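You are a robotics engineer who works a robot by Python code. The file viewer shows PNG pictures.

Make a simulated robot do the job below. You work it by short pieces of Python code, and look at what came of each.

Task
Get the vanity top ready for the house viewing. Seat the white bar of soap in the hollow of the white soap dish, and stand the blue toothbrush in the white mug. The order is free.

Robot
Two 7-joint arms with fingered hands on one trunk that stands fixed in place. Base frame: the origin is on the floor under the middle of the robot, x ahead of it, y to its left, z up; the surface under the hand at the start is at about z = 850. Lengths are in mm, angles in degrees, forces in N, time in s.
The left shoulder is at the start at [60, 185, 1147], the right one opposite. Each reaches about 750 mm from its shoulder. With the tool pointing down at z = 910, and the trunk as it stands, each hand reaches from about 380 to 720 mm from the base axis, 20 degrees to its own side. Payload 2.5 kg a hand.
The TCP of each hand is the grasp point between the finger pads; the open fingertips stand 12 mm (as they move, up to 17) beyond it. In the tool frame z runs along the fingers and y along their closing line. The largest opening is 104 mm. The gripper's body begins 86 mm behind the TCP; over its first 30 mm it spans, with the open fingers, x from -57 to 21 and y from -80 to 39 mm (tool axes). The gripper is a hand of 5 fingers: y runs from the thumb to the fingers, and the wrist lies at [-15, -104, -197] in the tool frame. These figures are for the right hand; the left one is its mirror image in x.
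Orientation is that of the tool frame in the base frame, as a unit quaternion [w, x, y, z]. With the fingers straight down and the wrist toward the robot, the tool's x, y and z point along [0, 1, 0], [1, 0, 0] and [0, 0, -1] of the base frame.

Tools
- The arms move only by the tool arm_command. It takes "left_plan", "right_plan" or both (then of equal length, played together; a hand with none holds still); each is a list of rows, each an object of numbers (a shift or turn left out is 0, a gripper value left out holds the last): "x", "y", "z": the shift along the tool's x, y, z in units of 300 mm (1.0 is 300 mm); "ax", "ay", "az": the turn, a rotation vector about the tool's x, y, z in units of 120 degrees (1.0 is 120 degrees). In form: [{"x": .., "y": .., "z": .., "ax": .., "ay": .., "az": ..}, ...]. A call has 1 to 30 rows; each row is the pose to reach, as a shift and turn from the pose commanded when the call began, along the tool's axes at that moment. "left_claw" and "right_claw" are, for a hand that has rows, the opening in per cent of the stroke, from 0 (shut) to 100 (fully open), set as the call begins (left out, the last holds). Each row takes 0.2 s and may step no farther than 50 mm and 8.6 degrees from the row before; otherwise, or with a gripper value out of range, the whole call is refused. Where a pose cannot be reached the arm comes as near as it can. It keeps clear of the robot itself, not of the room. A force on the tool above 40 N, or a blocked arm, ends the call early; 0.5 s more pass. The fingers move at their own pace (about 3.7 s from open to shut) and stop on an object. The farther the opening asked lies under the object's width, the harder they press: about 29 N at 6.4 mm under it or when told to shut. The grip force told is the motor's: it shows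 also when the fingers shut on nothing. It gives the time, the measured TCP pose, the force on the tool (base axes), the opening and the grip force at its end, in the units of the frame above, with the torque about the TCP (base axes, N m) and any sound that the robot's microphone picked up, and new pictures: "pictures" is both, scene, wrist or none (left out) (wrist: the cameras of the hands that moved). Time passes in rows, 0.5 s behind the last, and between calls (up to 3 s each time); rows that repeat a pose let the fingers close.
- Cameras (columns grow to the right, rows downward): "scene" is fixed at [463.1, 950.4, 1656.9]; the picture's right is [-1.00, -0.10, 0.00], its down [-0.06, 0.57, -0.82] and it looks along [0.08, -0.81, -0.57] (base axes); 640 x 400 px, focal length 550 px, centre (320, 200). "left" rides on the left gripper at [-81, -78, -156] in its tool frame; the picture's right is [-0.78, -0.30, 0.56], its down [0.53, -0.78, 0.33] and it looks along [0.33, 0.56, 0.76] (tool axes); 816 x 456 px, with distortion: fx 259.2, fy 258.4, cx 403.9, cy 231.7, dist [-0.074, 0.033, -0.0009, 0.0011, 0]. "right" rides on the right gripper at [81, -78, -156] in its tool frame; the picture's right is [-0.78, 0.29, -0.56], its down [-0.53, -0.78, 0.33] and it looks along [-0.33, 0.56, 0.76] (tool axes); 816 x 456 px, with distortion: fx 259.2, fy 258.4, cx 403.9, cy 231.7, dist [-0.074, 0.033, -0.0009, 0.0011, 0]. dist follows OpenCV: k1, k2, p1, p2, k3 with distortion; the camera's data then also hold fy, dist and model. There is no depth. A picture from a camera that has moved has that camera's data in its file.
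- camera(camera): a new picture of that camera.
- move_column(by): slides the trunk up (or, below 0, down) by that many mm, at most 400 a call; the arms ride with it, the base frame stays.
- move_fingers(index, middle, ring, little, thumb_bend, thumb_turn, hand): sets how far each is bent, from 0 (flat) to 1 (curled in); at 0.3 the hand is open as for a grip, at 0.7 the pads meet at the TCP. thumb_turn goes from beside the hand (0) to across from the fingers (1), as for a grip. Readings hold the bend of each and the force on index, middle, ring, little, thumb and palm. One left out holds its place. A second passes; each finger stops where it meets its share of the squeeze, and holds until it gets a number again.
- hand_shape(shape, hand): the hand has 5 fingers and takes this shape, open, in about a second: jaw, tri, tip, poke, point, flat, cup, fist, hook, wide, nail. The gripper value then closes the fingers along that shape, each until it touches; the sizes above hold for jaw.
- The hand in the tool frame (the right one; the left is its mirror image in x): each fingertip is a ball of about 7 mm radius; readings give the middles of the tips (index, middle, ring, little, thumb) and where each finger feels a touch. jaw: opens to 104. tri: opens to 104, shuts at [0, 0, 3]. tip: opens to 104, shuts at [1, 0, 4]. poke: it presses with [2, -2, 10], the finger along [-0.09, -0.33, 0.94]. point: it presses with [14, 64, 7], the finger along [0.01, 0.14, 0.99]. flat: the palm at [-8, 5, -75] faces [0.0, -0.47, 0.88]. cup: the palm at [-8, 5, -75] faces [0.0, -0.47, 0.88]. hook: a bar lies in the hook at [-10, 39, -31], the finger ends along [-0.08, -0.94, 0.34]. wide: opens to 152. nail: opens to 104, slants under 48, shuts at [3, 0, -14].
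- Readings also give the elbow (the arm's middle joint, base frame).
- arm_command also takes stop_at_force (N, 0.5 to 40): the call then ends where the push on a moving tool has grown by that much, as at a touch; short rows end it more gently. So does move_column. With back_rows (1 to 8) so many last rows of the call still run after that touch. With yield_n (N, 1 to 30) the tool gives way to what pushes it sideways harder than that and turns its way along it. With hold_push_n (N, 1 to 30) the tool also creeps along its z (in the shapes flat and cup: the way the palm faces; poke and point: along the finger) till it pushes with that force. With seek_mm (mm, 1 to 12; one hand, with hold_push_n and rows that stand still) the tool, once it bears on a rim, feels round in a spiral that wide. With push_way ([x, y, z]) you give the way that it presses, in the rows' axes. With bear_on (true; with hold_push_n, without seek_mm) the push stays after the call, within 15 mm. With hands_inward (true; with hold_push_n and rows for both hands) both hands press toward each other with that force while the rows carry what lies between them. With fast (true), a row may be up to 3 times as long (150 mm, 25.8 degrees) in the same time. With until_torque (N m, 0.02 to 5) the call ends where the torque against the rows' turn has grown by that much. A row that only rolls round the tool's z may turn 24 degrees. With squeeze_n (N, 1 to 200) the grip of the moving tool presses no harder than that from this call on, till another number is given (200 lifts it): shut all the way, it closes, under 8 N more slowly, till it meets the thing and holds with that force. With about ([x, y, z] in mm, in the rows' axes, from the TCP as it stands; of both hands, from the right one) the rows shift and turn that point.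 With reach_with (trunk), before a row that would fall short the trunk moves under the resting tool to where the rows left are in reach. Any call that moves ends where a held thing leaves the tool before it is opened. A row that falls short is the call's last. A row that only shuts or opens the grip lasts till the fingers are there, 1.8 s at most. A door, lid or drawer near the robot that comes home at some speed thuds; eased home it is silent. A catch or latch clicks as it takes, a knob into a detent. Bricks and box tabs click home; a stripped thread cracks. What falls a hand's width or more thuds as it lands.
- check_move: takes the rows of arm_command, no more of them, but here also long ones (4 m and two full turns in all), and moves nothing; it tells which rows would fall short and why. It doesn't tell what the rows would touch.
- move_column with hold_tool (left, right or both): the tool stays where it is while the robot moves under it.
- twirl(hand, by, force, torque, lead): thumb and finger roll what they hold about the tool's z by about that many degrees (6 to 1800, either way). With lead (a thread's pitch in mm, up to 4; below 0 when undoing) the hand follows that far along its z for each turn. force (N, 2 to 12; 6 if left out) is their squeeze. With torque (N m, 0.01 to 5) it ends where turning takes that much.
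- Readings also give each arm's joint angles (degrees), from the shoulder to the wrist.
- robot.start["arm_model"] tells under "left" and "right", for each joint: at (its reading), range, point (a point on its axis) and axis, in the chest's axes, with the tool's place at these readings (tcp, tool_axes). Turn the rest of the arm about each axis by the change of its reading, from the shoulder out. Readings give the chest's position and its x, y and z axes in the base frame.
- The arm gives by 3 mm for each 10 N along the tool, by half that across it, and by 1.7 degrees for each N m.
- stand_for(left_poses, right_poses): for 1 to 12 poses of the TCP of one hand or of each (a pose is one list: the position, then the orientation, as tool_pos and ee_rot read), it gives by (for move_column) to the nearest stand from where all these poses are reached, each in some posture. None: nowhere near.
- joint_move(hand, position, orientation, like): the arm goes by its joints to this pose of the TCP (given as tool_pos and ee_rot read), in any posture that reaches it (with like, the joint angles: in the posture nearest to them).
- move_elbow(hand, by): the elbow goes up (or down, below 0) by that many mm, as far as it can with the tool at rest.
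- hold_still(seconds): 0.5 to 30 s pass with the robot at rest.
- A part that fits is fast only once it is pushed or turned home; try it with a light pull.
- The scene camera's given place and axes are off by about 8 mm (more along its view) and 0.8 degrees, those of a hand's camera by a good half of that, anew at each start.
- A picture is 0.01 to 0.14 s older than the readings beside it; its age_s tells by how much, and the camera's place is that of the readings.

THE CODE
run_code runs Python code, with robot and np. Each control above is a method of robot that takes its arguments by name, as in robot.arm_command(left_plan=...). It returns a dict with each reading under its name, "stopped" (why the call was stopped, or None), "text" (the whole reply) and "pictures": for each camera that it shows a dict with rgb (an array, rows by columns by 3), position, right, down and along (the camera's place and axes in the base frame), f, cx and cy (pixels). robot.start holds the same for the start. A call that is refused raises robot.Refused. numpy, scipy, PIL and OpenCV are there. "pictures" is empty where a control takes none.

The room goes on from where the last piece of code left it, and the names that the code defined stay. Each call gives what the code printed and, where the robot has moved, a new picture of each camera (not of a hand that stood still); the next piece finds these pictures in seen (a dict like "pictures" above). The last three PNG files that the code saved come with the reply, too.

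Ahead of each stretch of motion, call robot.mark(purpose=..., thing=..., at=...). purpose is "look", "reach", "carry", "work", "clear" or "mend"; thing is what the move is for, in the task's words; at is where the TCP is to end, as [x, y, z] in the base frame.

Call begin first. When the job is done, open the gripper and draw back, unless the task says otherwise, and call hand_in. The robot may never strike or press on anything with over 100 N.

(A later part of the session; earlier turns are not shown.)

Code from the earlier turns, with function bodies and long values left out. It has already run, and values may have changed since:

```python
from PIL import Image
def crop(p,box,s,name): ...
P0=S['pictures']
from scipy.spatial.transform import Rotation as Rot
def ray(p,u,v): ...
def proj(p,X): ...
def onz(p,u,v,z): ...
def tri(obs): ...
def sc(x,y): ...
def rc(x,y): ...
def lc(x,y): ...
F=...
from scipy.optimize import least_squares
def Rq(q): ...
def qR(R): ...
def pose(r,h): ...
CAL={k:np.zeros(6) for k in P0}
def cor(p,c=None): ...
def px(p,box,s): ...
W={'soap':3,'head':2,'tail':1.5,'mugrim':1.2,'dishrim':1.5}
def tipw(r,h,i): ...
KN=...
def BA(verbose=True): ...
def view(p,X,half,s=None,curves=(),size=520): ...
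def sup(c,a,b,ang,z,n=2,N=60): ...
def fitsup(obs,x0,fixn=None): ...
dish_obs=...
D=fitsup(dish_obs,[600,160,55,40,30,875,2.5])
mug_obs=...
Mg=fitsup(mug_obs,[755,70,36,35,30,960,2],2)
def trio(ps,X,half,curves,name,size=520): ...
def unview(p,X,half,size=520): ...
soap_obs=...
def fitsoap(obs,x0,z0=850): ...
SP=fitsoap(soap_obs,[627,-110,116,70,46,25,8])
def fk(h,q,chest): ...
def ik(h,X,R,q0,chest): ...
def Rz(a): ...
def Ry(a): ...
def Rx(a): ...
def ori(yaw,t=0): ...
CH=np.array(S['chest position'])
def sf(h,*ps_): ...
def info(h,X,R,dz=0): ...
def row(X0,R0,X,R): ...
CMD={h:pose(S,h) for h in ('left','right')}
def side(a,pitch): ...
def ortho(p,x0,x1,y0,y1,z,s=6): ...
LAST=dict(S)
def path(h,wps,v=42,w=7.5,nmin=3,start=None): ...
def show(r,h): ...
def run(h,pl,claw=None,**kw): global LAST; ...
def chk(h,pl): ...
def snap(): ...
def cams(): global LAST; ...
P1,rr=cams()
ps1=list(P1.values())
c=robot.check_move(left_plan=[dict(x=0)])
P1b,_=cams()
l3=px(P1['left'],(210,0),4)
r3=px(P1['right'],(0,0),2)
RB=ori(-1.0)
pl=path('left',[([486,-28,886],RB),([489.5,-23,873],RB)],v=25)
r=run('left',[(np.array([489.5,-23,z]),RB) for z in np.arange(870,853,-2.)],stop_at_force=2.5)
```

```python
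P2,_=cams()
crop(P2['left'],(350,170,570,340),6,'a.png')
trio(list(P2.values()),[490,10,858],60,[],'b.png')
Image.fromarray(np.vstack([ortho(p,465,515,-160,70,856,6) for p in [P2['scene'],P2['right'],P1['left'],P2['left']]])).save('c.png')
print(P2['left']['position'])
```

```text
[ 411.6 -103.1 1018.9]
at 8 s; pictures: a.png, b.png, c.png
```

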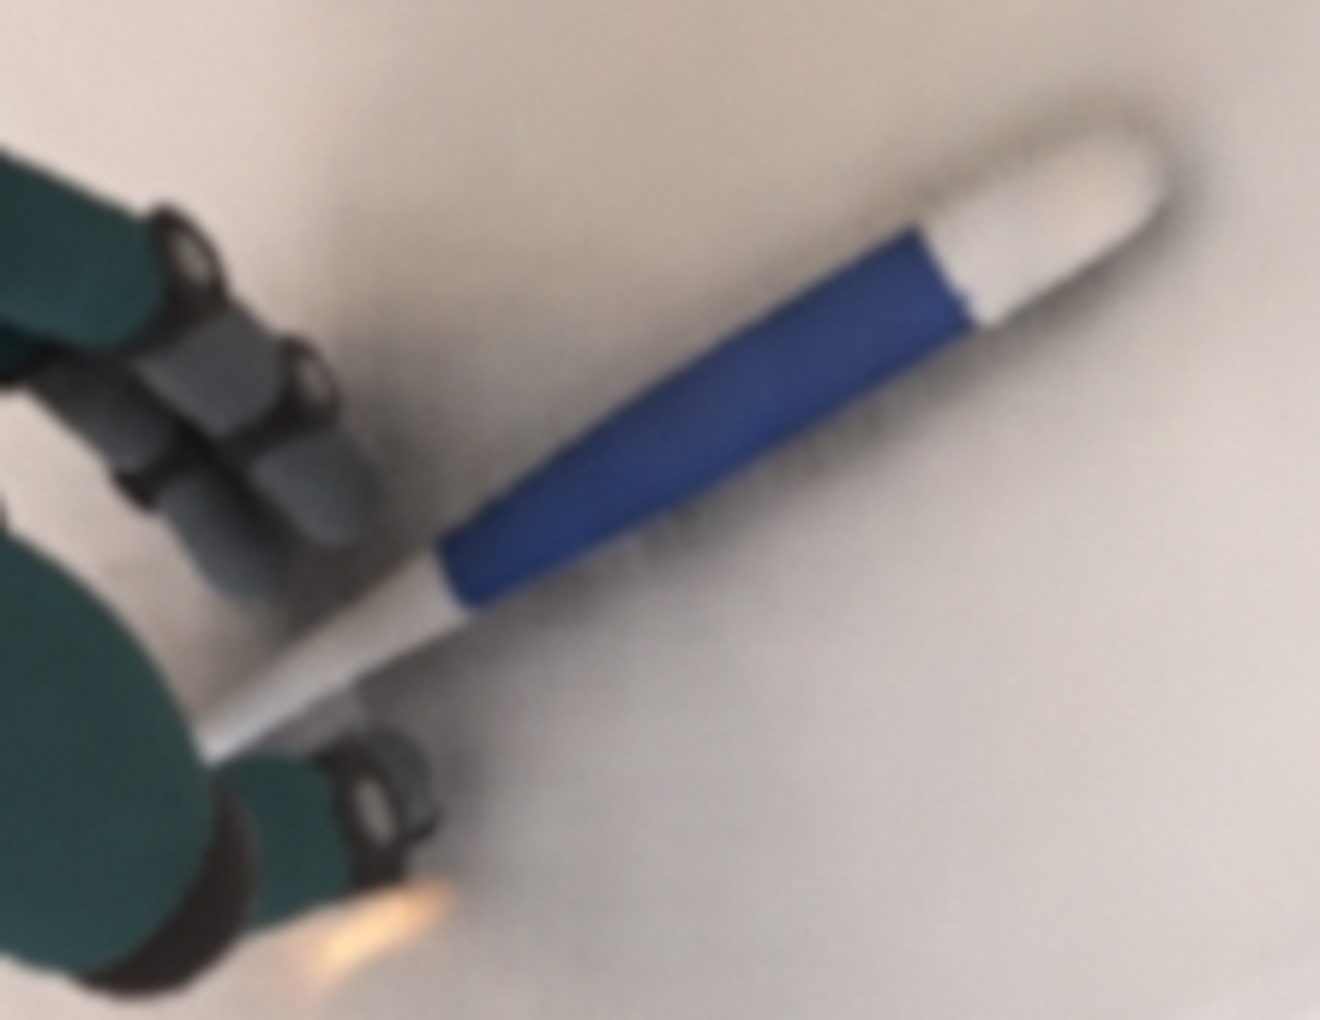

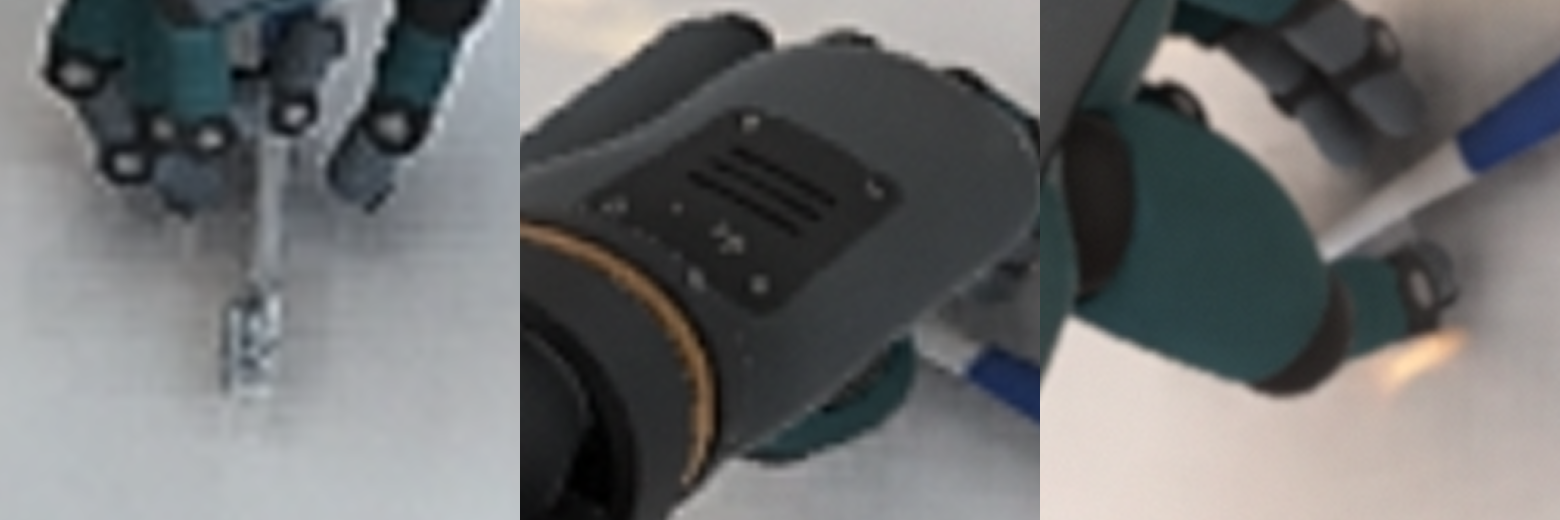

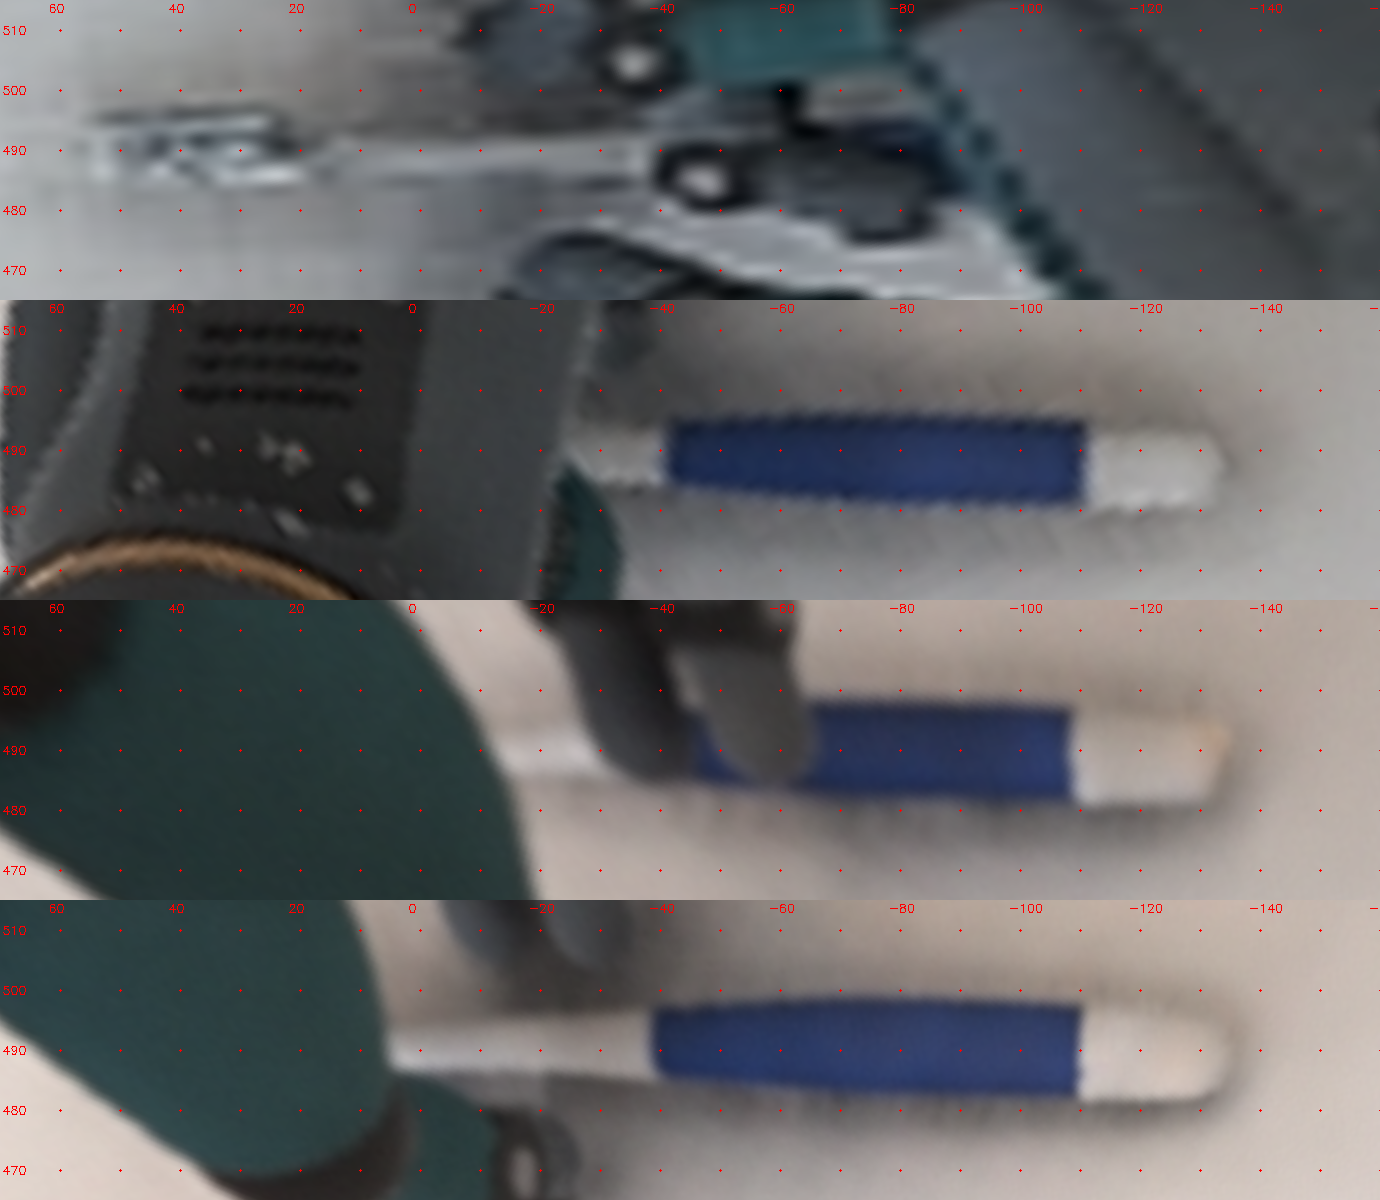

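```python
CMD['left']=(np.array([489.5,-23,862.0]),RB)
r=run('left',[CMD['left']],claw=0,squeeze_n=12)
if r['left_finger_gap']>3 and r['left_finger forces'][4]>3:
    robot.mark(purpose='carry',thing='blue toothbrush',at=[765,73,982])
    r=run('left',[(np.array([489.5,-23,z]),RB) for z in (868,878,892,906,915)])
```

```text
stopped None t 9.3 chest [5.1, -0.5, 1146.9]
  tool_pos [489.5, -24.3, 862.5]
  ee_rot [-0.002, 0.713, 0.702, 0.001]
  force [-0.5, 0.1, 2.5]
  moment [0.02, -0.03, 0.02]
  finger_gap 2.6
  finger_force 4.8
  bend [0.69, 0.7, 0.97, 0.98, 0.68, 1.0]
  finger forces [3.0, 2.1, 0.0, 0.0, 5.0, 0.1]
  fingertips [[-8.8, 8.5, 4.0], [8.5, 6.5, 4.1], [25.2, -6.9, -57.5], [36.0, -8.6, -63.8], [0.1, -9.3, 3.1]]
  joint angles [79.6, 15.8, -95.3, 95.2, 41.8, -78.2, 86.0]
  elbow [321.7, 235.6, 1096.6]
{'left_mean force': [-0.41, 0.16, 2.22], 'left_touch': [[-8.8, 4.0, 6.2], [7.7, 2.6, 6.6], None, None, [-0.4, -6.1, 6.1]], 'right_mean force': [0.02, 0.09, 0.04], "left joints allow a turn about the tool's z of": [120.0, -80.0]}
at 9 s; pictures: scene, left
```

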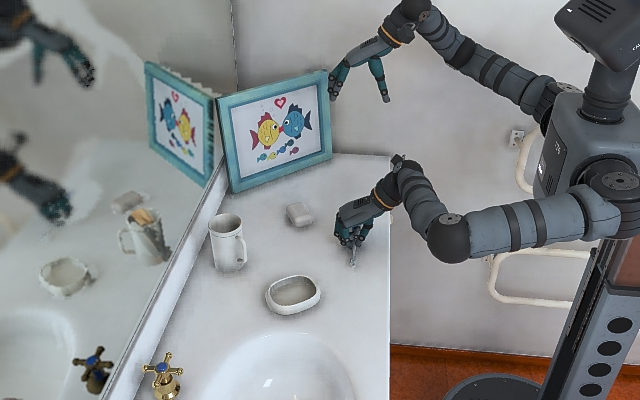

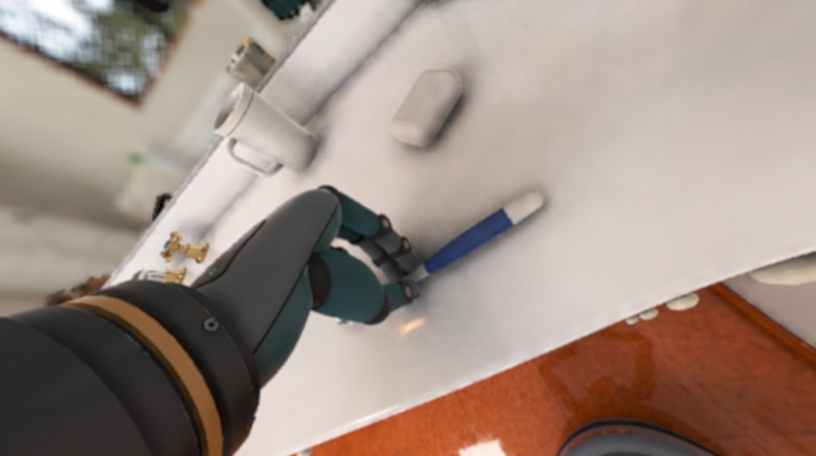

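```python
robot.mark(purpose='carry',thing='blue toothbrush',at=[765,73,982])
r=run('left',[(np.array([489.5,-23,z]),RB) for z in (866,873,881,889,897)])
```

```text
stopped stopped in row 4 (left hand): the held thing left the tool; the commanded pose is now the measured one t 10.4 chest [5.4, -0.6, 1146.8]
  tool_pos [490.1, -22.6, 883.9]
  ee_rot [-0.002, 0.713, 0.702, 0.001]
  force [0.2, -0.5, -0.2]
  moment [-0.01, 0.01, -0.01]
  finger_gap 0.8
  finger_force 10.2
  bend [0.71, 0.71, 0.99, 1.0, 0.72, 1.0]
  finger forces [0.1, 0.0, 0.1, 0.0, 0.0, 0.0]
  fingertips [[-7.2, 5.3, 3.4], [9.0, 3.4, 2.7], [25.3, -5.9, -61.0], [37.2, -7.7, -67.1], [0.2, -4.2, 0.7]]
  joint angles [81.7, 16.3, -93.3, 96.8, 44.3, -80.5, 84.8]
  elbow [323.1, 239.6, 1106.7]
{"left joints allow a turn about the tool's z of": [120.0, -80.0], 'stopped in row 4 (left hand)': 'the held thing left the tool; the commanded pose is now the measured one'}
at 10 s; pictures: scene, left
```

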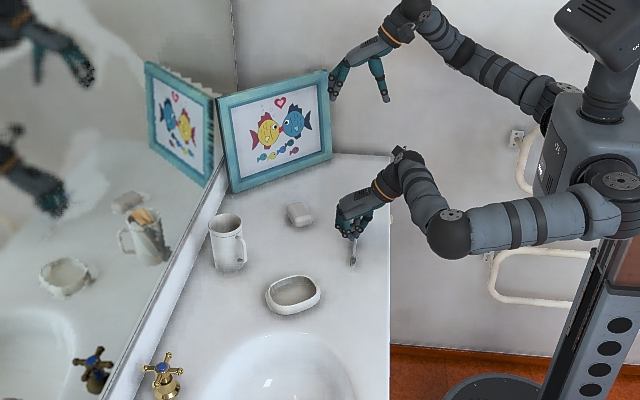

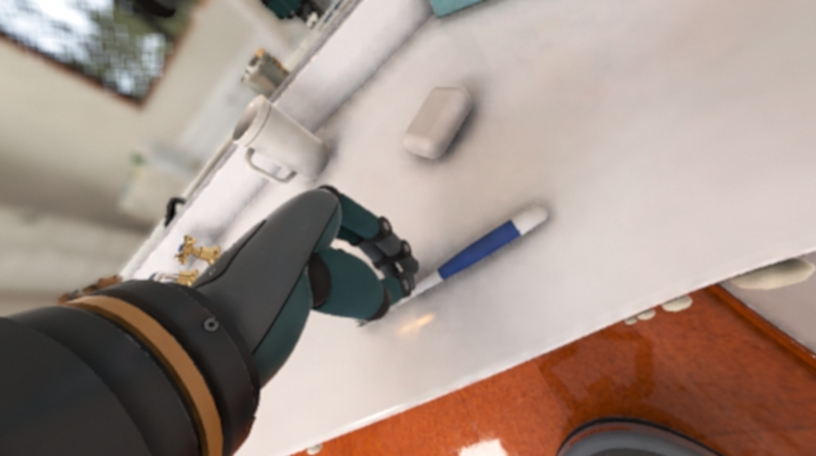

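```python
P3,_=cams()
Image.fromarray(np.vstack([ortho(p,465,515,-160,70,856,6) for p in [P3['scene'],P3['right'],P3['left']]])).save('c.png')
robot.mark(purpose='mend',thing='blue toothbrush',at=[489,-36,860])
r=robot.hand_shape(shape='nail',hand='left'); show(r,'left')
r=run('left',[(np.array([489.5,y,z]),RB) for y,z in ((-25,884),(-29,883),(-33,881),(-36,879))]+[(np.array([489.5,-36,878]),RB)]*1,claw=21)
```

```text
stopped None t 11.3 chest [5.5, -0.6, 1146.8]
  tool_pos [490.3, -22.6, 883.9]
  ee_rot [-0.002, 0.713, 0.702, 0.001]
  force [0.0, -0.2, 0.6]
  moment [-0.01, -0.02, -0.01]
  finger_gap 93.9
  finger_force 0.0
  bend [0.32, 0.92, 0.97, 0.97, 0.32, 0.98]
  finger forces [0.0, 0.1, 0.0, 0.0, 0.0, 0.1]
  fingertips [[-1.2, 57.2, 2.4], [9.1, -4.9, -44.1], [25.2, -7.7, -58.6], [36.1, -7.7, -63.5], [-0.4, -54.1, 2.7]]
  joint angles [81.7, 16.3, -93.2, 96.8, 44.3, -80.5, 84.8]
  elbow [323.1, 239.6, 1106.7]
{}
stopped None t 13.0 chest [5.6, -0.6, 1146.8]
  tool_pos [489.9, -37.1, 878.5]
  ee_rot [-0.002, 0.713, 0.702, 0.001]
  force [0.3, 0.0, 0.4]
  moment [0.02, -0.02, -0.04]
  finger_gap 30.9
  finger_force 0.0
  bend [0.71, 0.93, 0.95, 0.96, 0.46, 1.0]
  finger forces [0.1, 0.0, 0.1, 0.1, 0.0, 0.0]
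  fingertips [[-1.3, 19.8, -14.8], [9.0, -4.1, -47.3], [24.8, -7.3, -56.1], [36.7, -8.3, -62.0], [-1.6, -26.6, -14.6]]
  joint angles [80.8, 13.3, -93.4, 94.1, 43.4, -80.5, 85.3]
  elbow [325.2, 228.0, 1101.9]
{"left joints allow a turn about the tool's z of": [120.0, -80.0]}
at 13 s; pictures: scene, left, c.png
```

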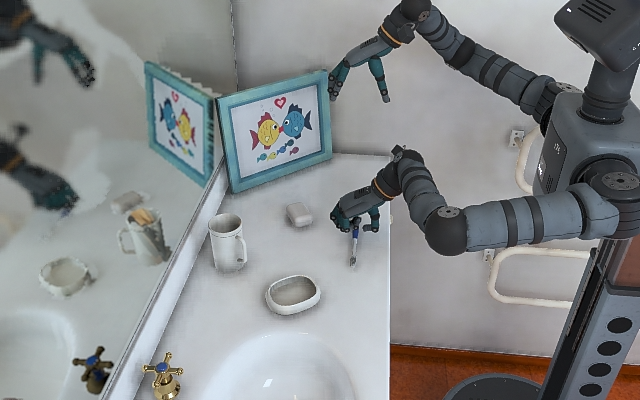

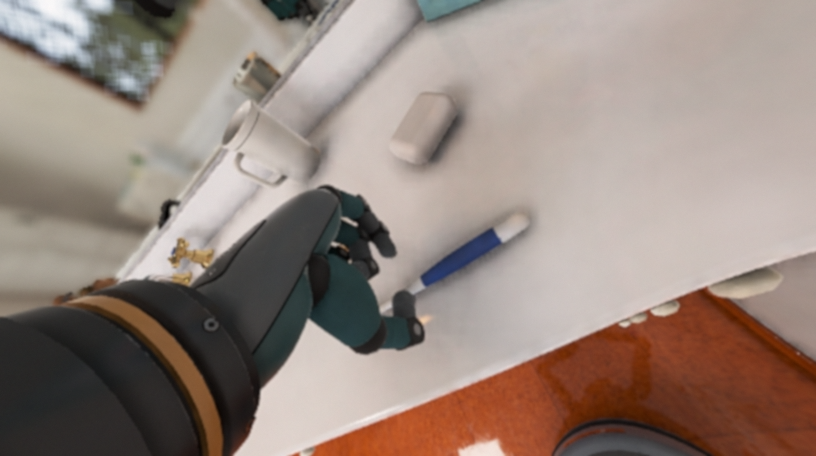

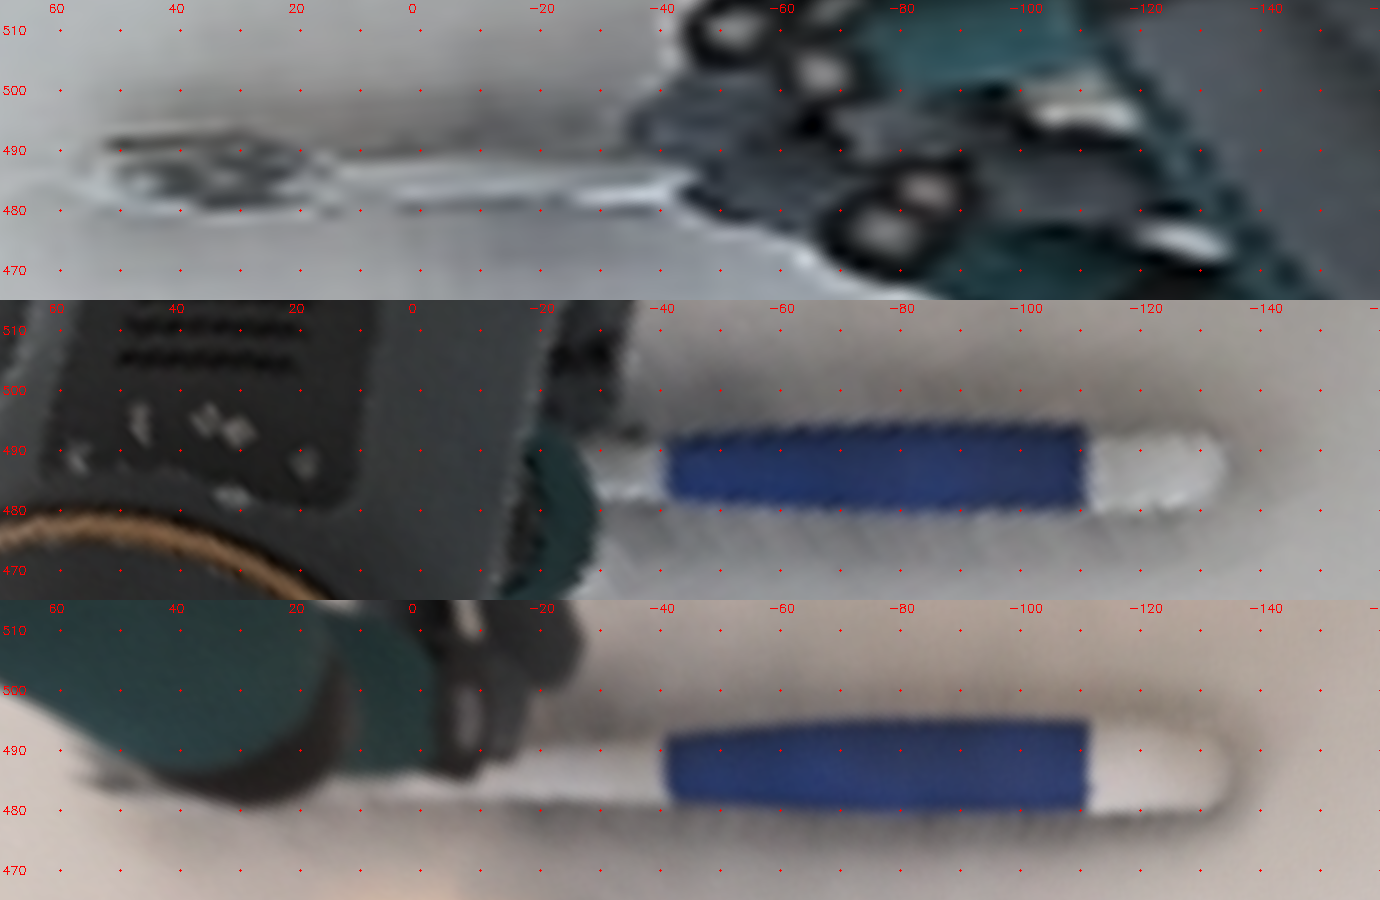

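```python
RB=ori(0.5)
robot.mark(purpose='mend',thing='blue toothbrush',at=[489,-37,845])
r=run('left',[(np.array([489,-37,z]),RB) for z in (872,862,854,851)])
ft=np.array(r['left_fingertips']); mid=(ft[0]+ft[4])/2; xg=486.3-mid[1]; print(mid,xg)
r=run('left',[(np.array([xg,-37,z]),RB) for z in np.arange(849.5,837,-1.5)],stop_at_force=3)
```

```text
stopped None t 14.4 chest [5.5, -0.7, 1146.8]
  tool_pos [487.0, -37.2, 852.3]
  ee_rot [0.0, 0.705, 0.709, 0.0]
  force [0.7, -0.2, -0.6]
  moment [0.0, -0.02, 0.02]
  finger_gap 21.8
  finger_force 0.0
  bend [0.72, 0.93, 0.95, 0.96, 0.5, 1.0]
  finger forces [0.0, 0.0, 0.1, 0.0, 0.0, 0.0]
  fingertips [[-3.4, 18.0, -14.3], [9.0, -4.1, -47.3], [25.8, -6.7, -55.0], [37.2, -8.7, -61.0], [-1.3, -18.8, -15.3]]
  joint angles [77.4, 12.6, -95.0, 92.5, 39.9, -79.2, 87.6]
  elbow [320.6, 222.1, 1088.3]
{"left joints allow a turn about the tool's z of": [120.0, -70.0]}
[ -2.4  -0.4 -14.8] 486.7
stopped stopped in row 9 (left hand): the force on the tool changed by as much as was asked; the commanded pose now lies on the row's line, as far along as the tool got t 16.6 chest [5.5, -0.7, 1146.8]
  tool_pos [486.2, -37.5, 843.4]
  ee_rot [0.0, 0.704, 0.71, -0.001]
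  force [0.2, -0.3, 0.8]
  moment [0.01, -0.04, 0.02]
  finger_gap 21.9
  finger_force 0.0
  bend [0.72, 0.93, 0.95, 0.96, 0.5, 1.0]
  finger forces [0.2, 0.0, 0.1, 0.0, 0.0, 0.1]
  fingertips [[-3.4, 18.0, -14.3], [9.0, -4.1, -47.3], [25.8, -6.7, -55.0], [37.2, -8.7, -61.0], [-1.3, -18.8, -15.3]]
  joint angles [76.3, 12.6, -95.4, 92.2, 38.8, -78.7, 88.0]
  elbow [319.7, 223.1, 1079.3]
{"left joints allow a turn about the tool's z of": [120.0, -70.0], 'stopped in row 9 (left hand)': "the force on the tool changed by as much as was asked; the commanded pose now lies on the row's line, as far along as the tool got"}
at 17 s; pictures: scene, left
```

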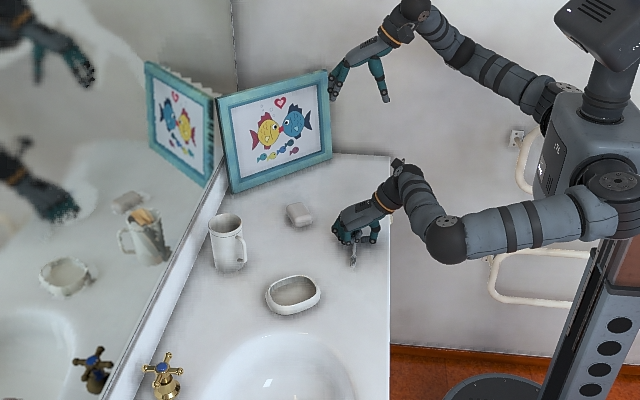

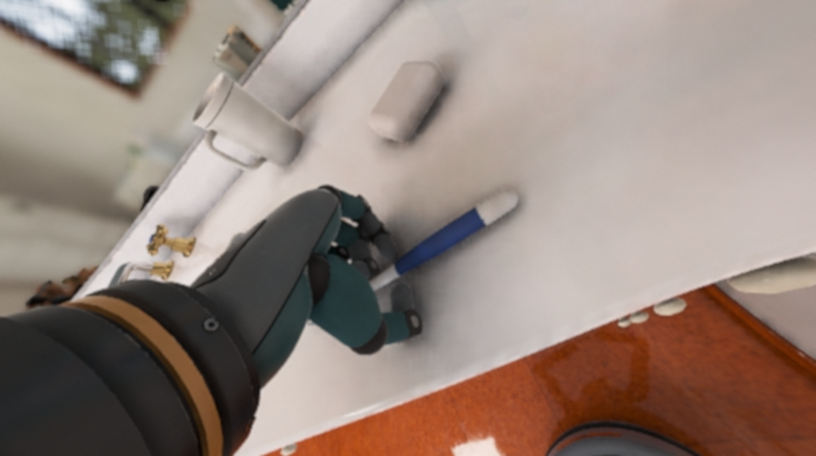

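```python
r=run('left',[CMD['left']]*2,hold_push_n=3)
r=run('left',[CMD['left']]*3,claw=0,squeeze_n=5,hold_push_n=3)
P4,_=cams()
trio(list(P4.values()),[486,-38,858],45,[],'b.png')
```

```text
stopped None t 17.5 chest [4.5, -0.7, 1146.7]
  tool_pos [486.2, -37.9, 842.9]
  ee_rot [0.001, 0.704, 0.71, -0.001]
  force [0.0, 0.7, 4.9]
  moment [-0.05, -0.04, -0.01]
  finger_gap 22.0
  finger_force 0.0
  bend [0.72, 0.93, 0.95, 0.96, 0.5, 1.0]
  finger forces [2.6, 0.0, 0.0, 0.0, 1.8, 0.1]
  fingertips [[-3.4, 18.0, -14.3], [9.0, -4.1, -47.3], [25.8, -6.7, -55.0], [37.2, -8.7, -61.0], [-1.3, -18.8, -15.3]]
  joint angles [76.2, 12.5, -95.4, 92.0, 38.5, -78.5, 88.0]
  elbow [319.7, 223.1, 1079.3]
{'left_mean force': [-0.1, 0.13, 3.09], 'left_touch': [[-6.2, 14.1, -7.1], None, None, None, [-2.7, -18.5, -7.0]], 'right_mean force': [0.24, -0.22, 0.0], "left joints allow a turn about the tool's z of": [120.0, -70.0]}
stopped None t 19.4 chest [5.0, -0.9, 1146.7]
  tool_pos [486.5, -38.9, 844.0]
  ee_rot [0.0, 0.704, 0.71, -0.001]
  force [0.1, -0.2, 2.6]
  moment [0.01, 0.03, -0.02]
  finger_gap 7.1
  finger_force 5.3
  bend [0.75, 0.98, 1.0, 1.0, 0.5, 1.0]
  finger forces [5.5, 0.0, 0.0, 0.0, 4.0, 0.0]
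  fingertips [[-4.6, 8.1, -14.2], [9.6, -4.3, -54.8], [24.6, -6.8, -61.8], [36.2, -6.8, -68.1], [-3.0, -13.0, -15.0]]
  joint angles [76.2, 12.4, -95.4, 92.1, 38.6, -78.7, 88.1]
  elbow [319.7, 223.1, 1079.3]
{'left_mean force': [0.82, 0.03, 2.25], 'left_touch': [[-3.6, 6.5, -11.8], None, None, None, [-3.0, -6.8, -12.0]], 'right_mean force': [0.1, -0.1, 0.07], "left joints allow a turn about the tool's z of": [120.0, -70.0]}
at 19 s; pictures: scene, left, b.png
```

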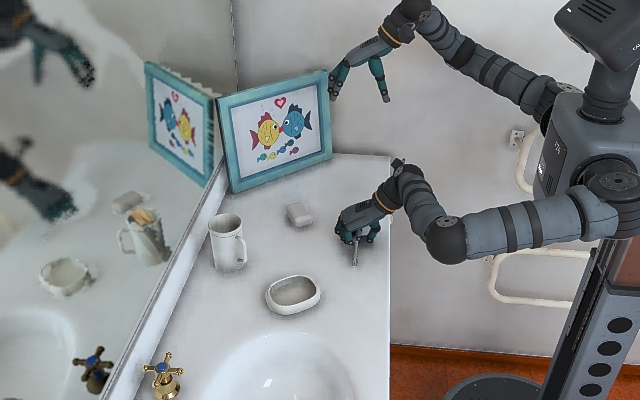

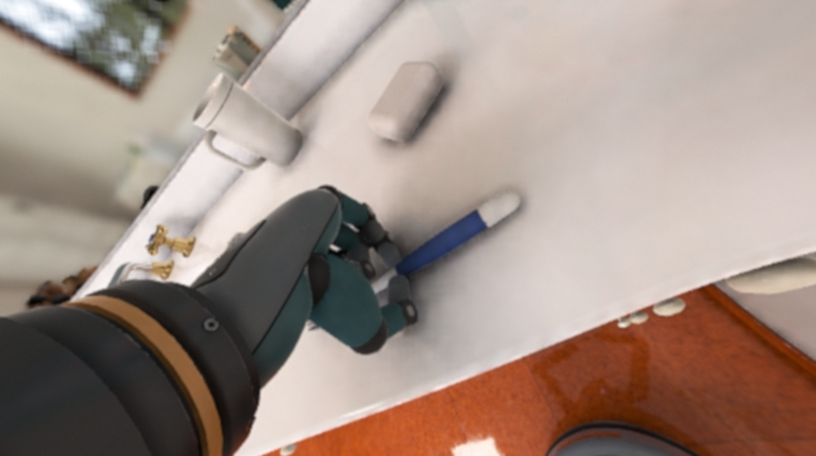

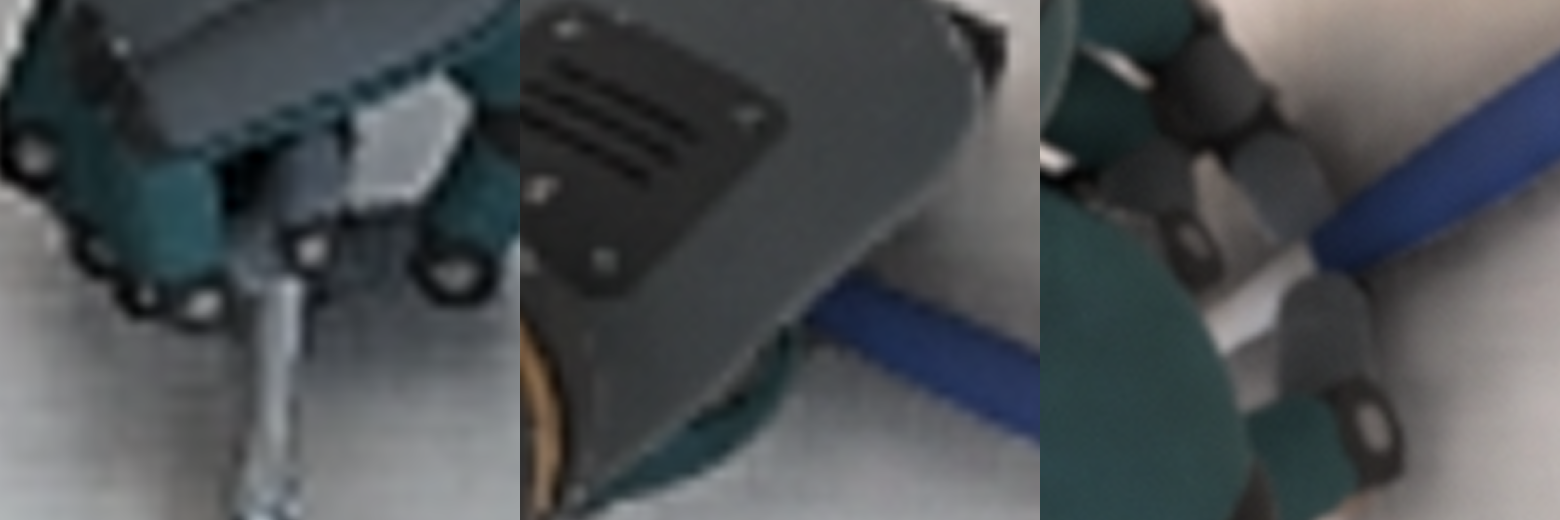

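```python
robot.mark(purpose='carry',thing='blue toothbrush',at=[775,77,978])
X0,R0=CMD['left']
r=run('left',[(X0+[0,0,d],R0) for d in (5,13,21,29,37)])
P5,_=cams()
trio(list(P5.values()),[486,-38,885],110,[],'b.png')
```

```text
stopped None t 21.1 chest [4.3, -2.3, 1147.3]
  tool_pos [485.7, -37.1, 879.6]
  ee_rot [-0.001, 0.704, 0.71, -0.001]
  force [0.4, -1.3, 0.2]
  moment [0.0, 0.01, -0.01]
  finger_gap 6.2
  finger_force 5.0
  bend [0.75, 1.0, 1.0, 1.0, 0.5, 1.0]
  finger forces [3.7, 0.0, 0.1, 0.0, 3.4, 0.0]
  fingertips [[-4.6, 8.1, -14.2], [8.9, -3.3, -57.1], [25.4, -6.2, -64.6], [35.9, -5.6, -68.7], [-2.8, -11.7, -15.3]]
  joint angles [79.6, 13.3, -92.0, 94.9, 42.4, -82.6, 86.1]
  elbow [325.6, 229.4, 1097.5]
{'left_touch': [[-2.8, 3.2, -10.1], None, None, None, [-3.4, -6.7, -11.3]], "left joints allow a turn about the tool's z of": [120.0, -70.0]}
at 21 s; pictures: scene, left, b.png
```

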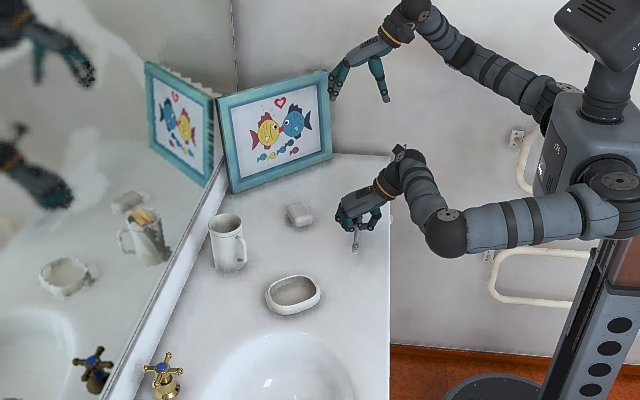

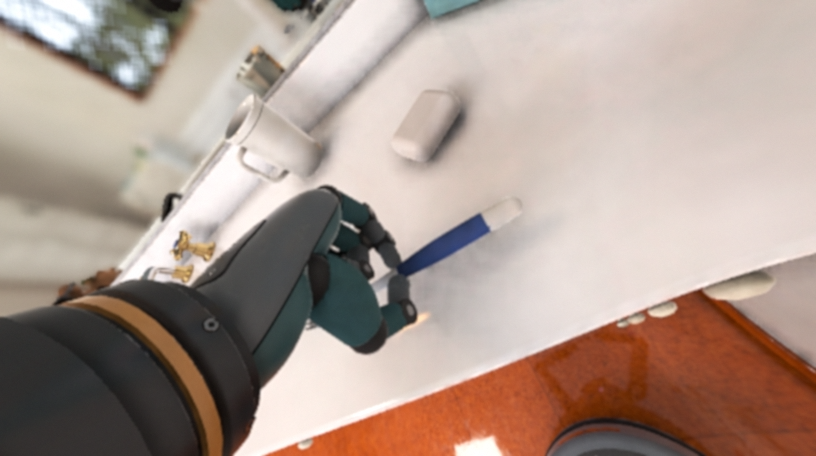

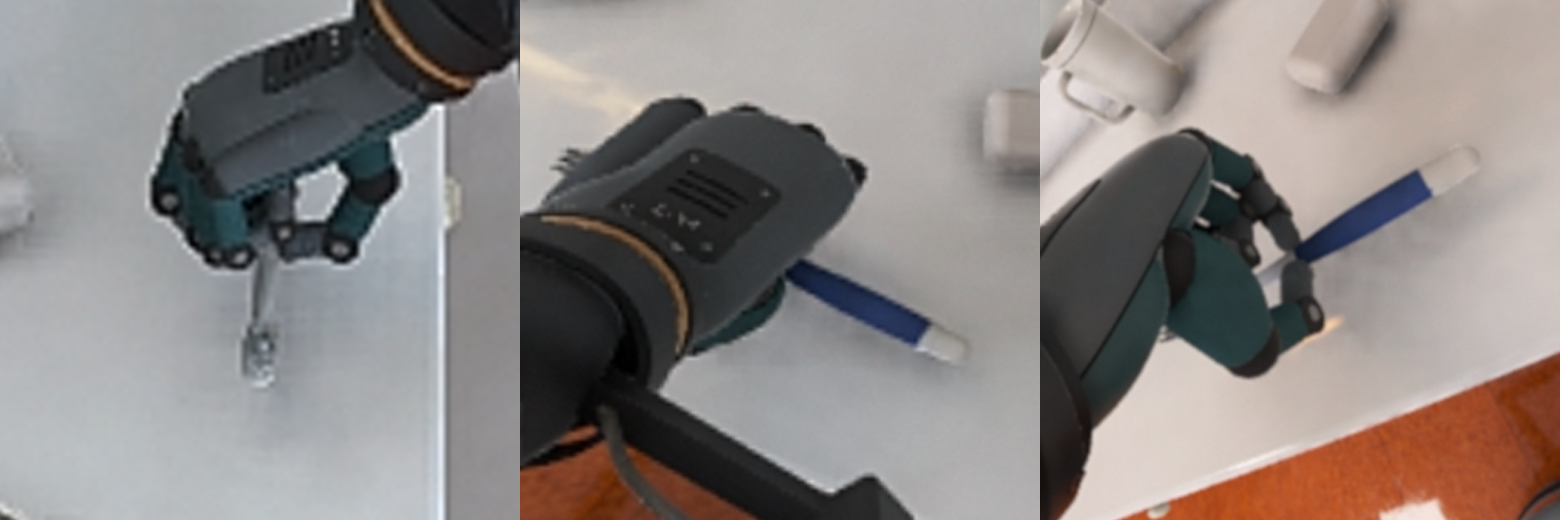

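```python
ZK={'blue_neck':857,'blue_tail':857,'blue_tail2':857,'blue_neck2':857,'f_obl':852}
l4=px(P2['left'],(350,170),6)
F['blue_tail2']=[l3(977,915),r3(524,594),l4(950,276)]
F['blue_neck2']=[l4(455,577),unview(P2['right'],[490,10,858],60)(977,363)]
F.pop('tail2',None)
def BA():
    names=list(CAL); keys=list(F)
    x0=np.concatenate([CAL[n] for n in names]+[tri([(cor(p),u,v) for p,u,v in F[k]])[0] for k in keys])
    def res(x):
        C={n:x[6*i:6*i+6] for i,n in enumerate(names)}; X=x[18:].reshape(-1,3); r=[]
        for n in names: r+=list(C[n]/(np.array([5,5,8,.5,.5,.5]) if n=='scene' else np.array([2.7,2.7,4,.28,.28,.28])))
        for k,Xk in zip(keys,X):
            for p,u,v in F[k]: r+=list((proj(cor(p,C[p['name']]),Xk)[0]-[u,v])/W.get(k,.7))
            if k in ZK: r.append((Xk[2]-ZK[k])/1.5)
        for (p,u,v),Xk,w in KN: r+=list((proj(cor(p,C[p['name']]),Xk)[0]-[u,v])/w)
        return np.array(r)
    s=least_squares(res,x0,x_scale='jac')
    for i,n in enumerate(names): CAL[n]=s.x[6*i:6*i+6]; print(n,np.round(CAL[n],2).tolist())
    X=dict(zip(keys,s.x[18:].reshape(-1,3)))
    for i,k in enumerate(keys): print(k,X[k],[round(float(np.linalg.norm(proj(cor(p),X[k])[0]-[u,v])),1) for p,u,v in F[k]])
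    return X
U=[unview(p,[486,-38,885],110) for p in P5.values()]
LM=BA()
D=fitsup(dish_obs,D); Mg=fitsup(mug_obs,Mg,2); SP=fitsoap(soap_obs,SP,849.8)
t,R=pose(r,'left')
for n,o in dict(bt=[U[1](924,333),U[2](1425,185)],tail=[U[1](968,355),U[2](1478,156)]).items():
    X,e=tri([(cor(p),u,v) for p,u,v in o]); print(n,X,e,R.T@(X-t))
trio([P0['scene'],P5['right'],P4['left']],[Mg[0],Mg[1],910],90,[sup(Mg,34,34,0,Mg[5]),sup(Mg,33,33,0,852)],'b.png')
RM=side(22,12)
tailT=np.array([-96,1,-10.])
Xup=np.array([Mg[0],Mg[1],990])-RM@tailT; print(Xup)
X0,R0=CMD['left']
def slerp(A,B,f): return A@Rot.from_rotvec(f*Rot.from_matrix(A.T@B).as_rotvec()).as_matrix()
pl=path('left',[([505,-28,945],slerp(R0,RM,.14)),([660,35,1070],slerp(R0,RM,.72)),(Xup,RM)],v=30,w=5.5)
chk('left',pl)
q=np.array(r['left_joint angles'])
for X,R in pl:
    q,e=ik('left',X,R,q,CH); print(X,'tail',X+R@tailT,'cam',X+R@[-85,-85,-166],q,round(e,1))
```

```text
scene [0.42, -0.05, -3.57, -0.04, -0.28, -0.53]
right [2.52, 0.37, -5.41, 0.21, -0.34, 0.18]
left [2.36, 0.48, -7.75, -0.35, -0.0, 0.3]
blue_neck [455.  -81.1 857. ] [0.4, 0.2, 0.5]
blue_tail [ 458.6 -150.8  857.2] [0.3, 0.6, 0.3]
tail [ 459.4 -175.   852.7] [0.4, 1.7, 1.2]
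head [451.5   0.4 856.8] [0.2, 0.6, 0.5]
soap [ 626.  -108.   876.5] [0.6, 0.8, 0.7]
mugrim [754.6  71.  961.9] [0.2, 0.5, 0.7, 0.3]
dishrim [599.5 162.1 875.3] [0.7, 0.7, 1.7]
f_bl [ 794.1 -221.3  883.7] [0.3, 0.1, 0.2]
f_tl [ 810.7 -240.4 1071.6] [0.3, 0.2]
f_obl [ 811.2 -191.5  853.5] [0.4, 0.9, 0.5, 0.9]
eye [ 690.9 -335.5  993.6] [0.0, 0.0]
pfish [ 670.  -339.4  908.5] [0.0, 0.0]
yfish [ 723.3 -292.9  914.4] [0.1, 0.1]
tailtip [ 773.  -263.2 1005.3] [0.0, 0.0]
estop [166.9  46.9 243.4] [0.0, 0.0]
green [167.9 -42.  242.7] [0.6, 0.4]
blue_tail2 [ 487.9 -109.7  856.5] [0.8, 0.6, 0.3]
blue_neck2 [489.1 -41.4 857.6] [0.3, 0.5]
[602.1 160.5  48.   39.   35.  872.9   2.7] 1.051139950768483
[ 754.9   70.5   34.6   33.2 -238.   962.1    2. ] 1.028945206529305
[ 625.2 -107.8  117.8   70.3   45.    27.9    9.2] 0.8937730610089001
bt [ 485.1 -110.5  883.2] [1.1 1.1] [-73.4  -1.2  -3.6]
tail [ 486.1 -135.5  877.5] [0.7 0.7] [-98.4  -0.4   2.1]
[ 782.1   82.6 1081.8]
21 every row is in reach
left fingertips at the last pose, as now bent (base frame): [[771.0, 70.0, 1079.0], [730.0, 66.0, 1100.0], [725.0, 68.0, 1117.0], [723.0, 67.0, 1130.0], [762.0, 89.0, 1080.0]]
[487.7 -38.1 886.5] tail [ 488.4 -134.2  895.4] cam [ 401.3 -124.8 1050.9] [ 80.4  12.5 -91.8  93.6  43.  -82.7  84.7] 0.0
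[491.4 -35.7 903. ] tail [ 488.8 -132.1  908.2] cam [ 397.9 -125.8 1061.7] [ 82.7  12.3 -91.7  94.2  43.7 -84.   82.3] 0.0
[498.  -31.8 927.6] tail [ 490.4 -128.   926.7] cam [ 393.6 -126.2 1076.6] [ 86.2  12.1 -91.6  94.7  44.6 -85.5  78.1] 0.0
[506.4 -27.2 947.7] tail [ 493.9 -122.6  940.2] cam [ 390.6 -124.9 1085.7] [ 89.2  11.9 -92.   94.7  44.9 -86.   73.7] 0.0
[516.2 -22.4 964.4] tail [ 499.  -116.3  950.1] cam [ 389.3 -122.1 1090.8] [ 91.7  11.9 -92.7  94.4  44.6 -85.7  69.2] 0.0
[527.2 -17.4 980.5] tail [ 505.8 -109.1  959.3] cam [ 389.8 -117.7 1094.7] [ 94.   11.9 -93.4  93.8  44.1 -84.8  64.6] 0.0
[539.4 -12.2 995.7] tail [ 514.1 -101.1  967.7] cam [ 391.8 -111.8 1097.3] [ 96.1  12.1 -94.3  93.   43.4 -83.4  59.8] 0.0
[ 552.6   -6.8 1009.9] tail [524.  -92.2 975.2] cam [ 395.6 -104.3 1098.6] [ 98.   12.4 -95.4  92.   42.6 -81.4  55. ] 0.0
[ 566.8   -1.2 1023.1] tail [535.3 -82.5 981.7] cam [ 401.1  -95.3 1098.6] [ 99.6  12.8 -96.5  90.8  41.5 -78.9  50.2] 0.0
[ 581.8    4.7 1035. ] tail [548.1 -72.  987.1] cam [ 408.2  -84.7 1097.3] [100.9  13.3 -97.7  89.4  40.2 -75.8  45.4] 0.0
[ 597.7   10.8 1045.6] tail [562.2 -60.7 991.4] cam [ 417.1  -72.7 1094.6] [101.9  13.9 -99.1  87.8  38.7 -72.2  40.8] 0.0
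[ 614.4   17.2 1054.7] tail [577.6 -48.7 994.4] cam [ 427.6  -59.1 1090.6] [ 102.7   14.5 -100.6   85.9   37.   -68.1   36.3] 0.0
[ 631.7   23.9 1062.1] tail [594.2 -35.9 996.2] cam [ 439.7  -44.1 1085.1] [ 103.1   15.1 -102.1   83.7   35.2  -63.5   32.1] 0.0
[ 649.6   30.9 1067.7] tail [612.  -22.5 996.5] cam [ 453.5  -27.7 1078.3] [ 103.2   15.6 -103.8   81.1   33.1  -58.4   28.2] 0.0
[ 668.2   38.3 1071.5] tail [631.1  -8.3 995.5] cam [ 469.   -10.  1070.1] [ 103.    16.  -105.5   78.    30.8  -52.8   24.5] 0.0
[ 689.    46.5 1074.9] tail [653.    6.9 994.5] cam [ 487.8    9.5 1062.1] [ 102.5   16.  -107.2   73.6   28.7  -46.2   20.9] 0.0
[ 712.    55.4 1077.8] tail [677.6  23.1 993.6] cam [ 509.9   30.5 1054.3] [ 101.7   15.5 -108.9   67.5   26.8  -38.6   17.2] 0.0
[ 736.6   65.  1080.1] tail [704.3  39.9 992.6] cam [ 534.7   52.8 1046.7] [ 100.5   14.  -110.8   59.4   25.4  -29.8   13.6] 0.0
[ 761.    74.4 1081.4] tail [731.3  56.4 991.4] cam [ 560.4   74.8 1039.4] [  98.8   11.3 -113.1   48.8   25.1  -19.9   10.1] 0.0
[ 776.8   80.5 1081.8] tail [749.   67.  990.4] cam [ 577.5   89.1 1034.8] [  97.5    8.2 -116.    39.5   26.7  -12.2    7.8] 0.0
[ 782.1   82.6 1081.8] tail [754.9  70.5 990. ] cam [ 583.3   94.  1033.2] [  97.     6.7 -117.9   35.6   28.1   -9.2    7.1] 0.0
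at 21 s; pictures: scene, b.png
```

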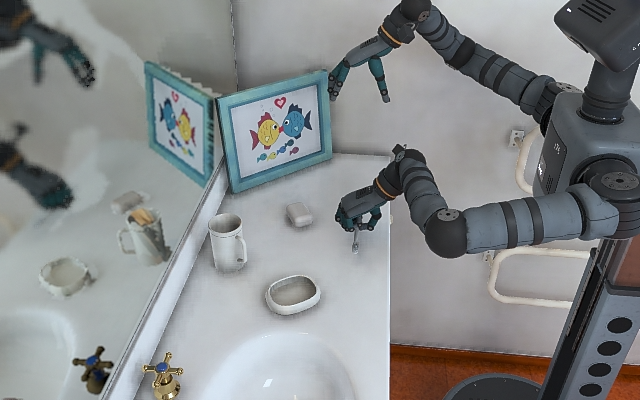

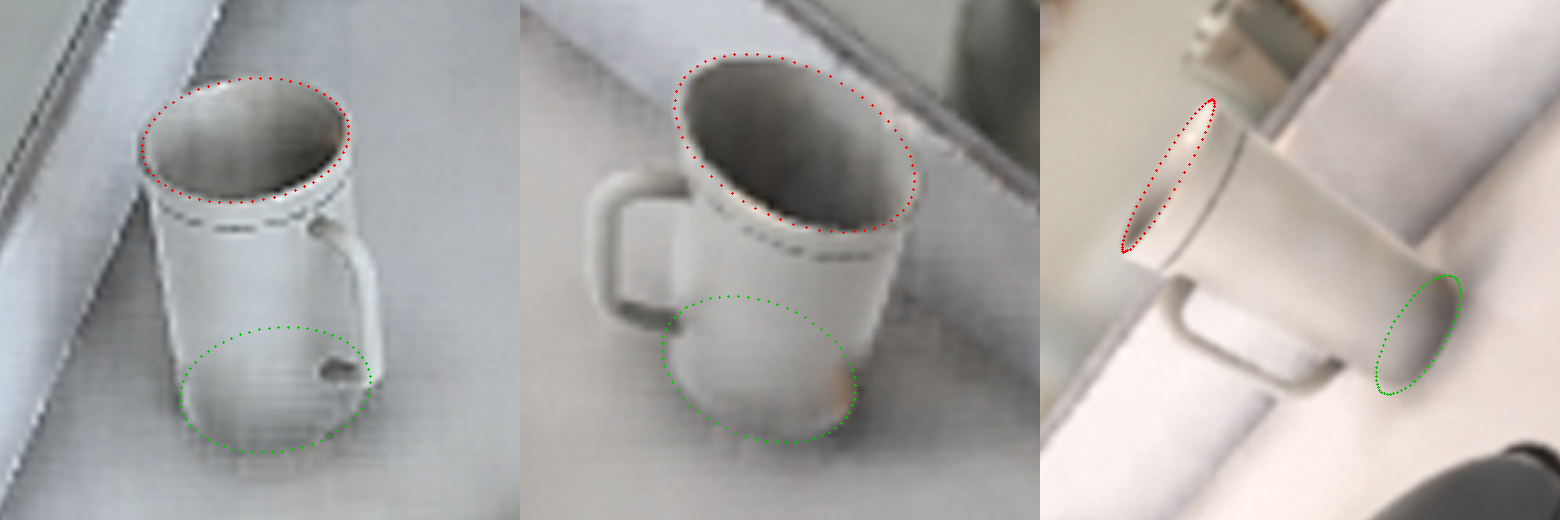

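```python
RM=side(22,13); tailT=np.array([-97,0,-5.])
Xup=np.array([Mg[0]-2,Mg[1]-1,985])-RM@tailT; print(Xup)
pl=path('left',[([505,-28,945],slerp(R0,RM,.14)),([660,35,1068],slerp(R0,RM,.72)),(Xup,RM)],v=28,w=5.2)
robot.mark(purpose='carry',thing='blue toothbrush',at=[772,77,982])
r=run('left',pl)
P6,_=cams()
trio(list(P6.values()),[Mg[0],Mg[1],1030],150,[sup(Mg,34,34,0,Mg[5])],'b.png')
```

```text
[ 777.7   79.5 1078.4]
stopped None t 26.6 chest [6.2, -0.1, 1146.7]
  tool_pos [774.6, 81.7, 1076.3]
  ee_rot [-0.118, 0.769, 0.148, 0.611]
  force [-0.7, 0.3, 0.2]
  moment [-0.01, -0.03, 0.02]
  finger_gap 6.1
  finger_force 5.2
  bend [0.75, 1.0, 1.0, 1.0, 0.5, 1.0]
  finger forces [3.8, 0.0, 0.0, 0.0, 3.6, 0.0]
  fingertips [[-4.6, 8.1, -14.2], [8.9, -3.3, -57.1], [25.4, -6.2, -64.6], [35.9, -5.6, -68.7], [-2.8, -11.7, -15.3]]
  joint angles [97.1, 11.0, -112.7, 44.0, 24.1, -13.9, 6.6]
  elbow [327.3, 216.1, 1175.6]
{'left_touch': [[-2.9, 4.1, -11.0], None, None, None, [-3.3, -7.4, -12.2]], "left joints allow a turn about the tool's z of": [0.0, -60.0]}
at 27 s; pictures: scene, left, b.png
```

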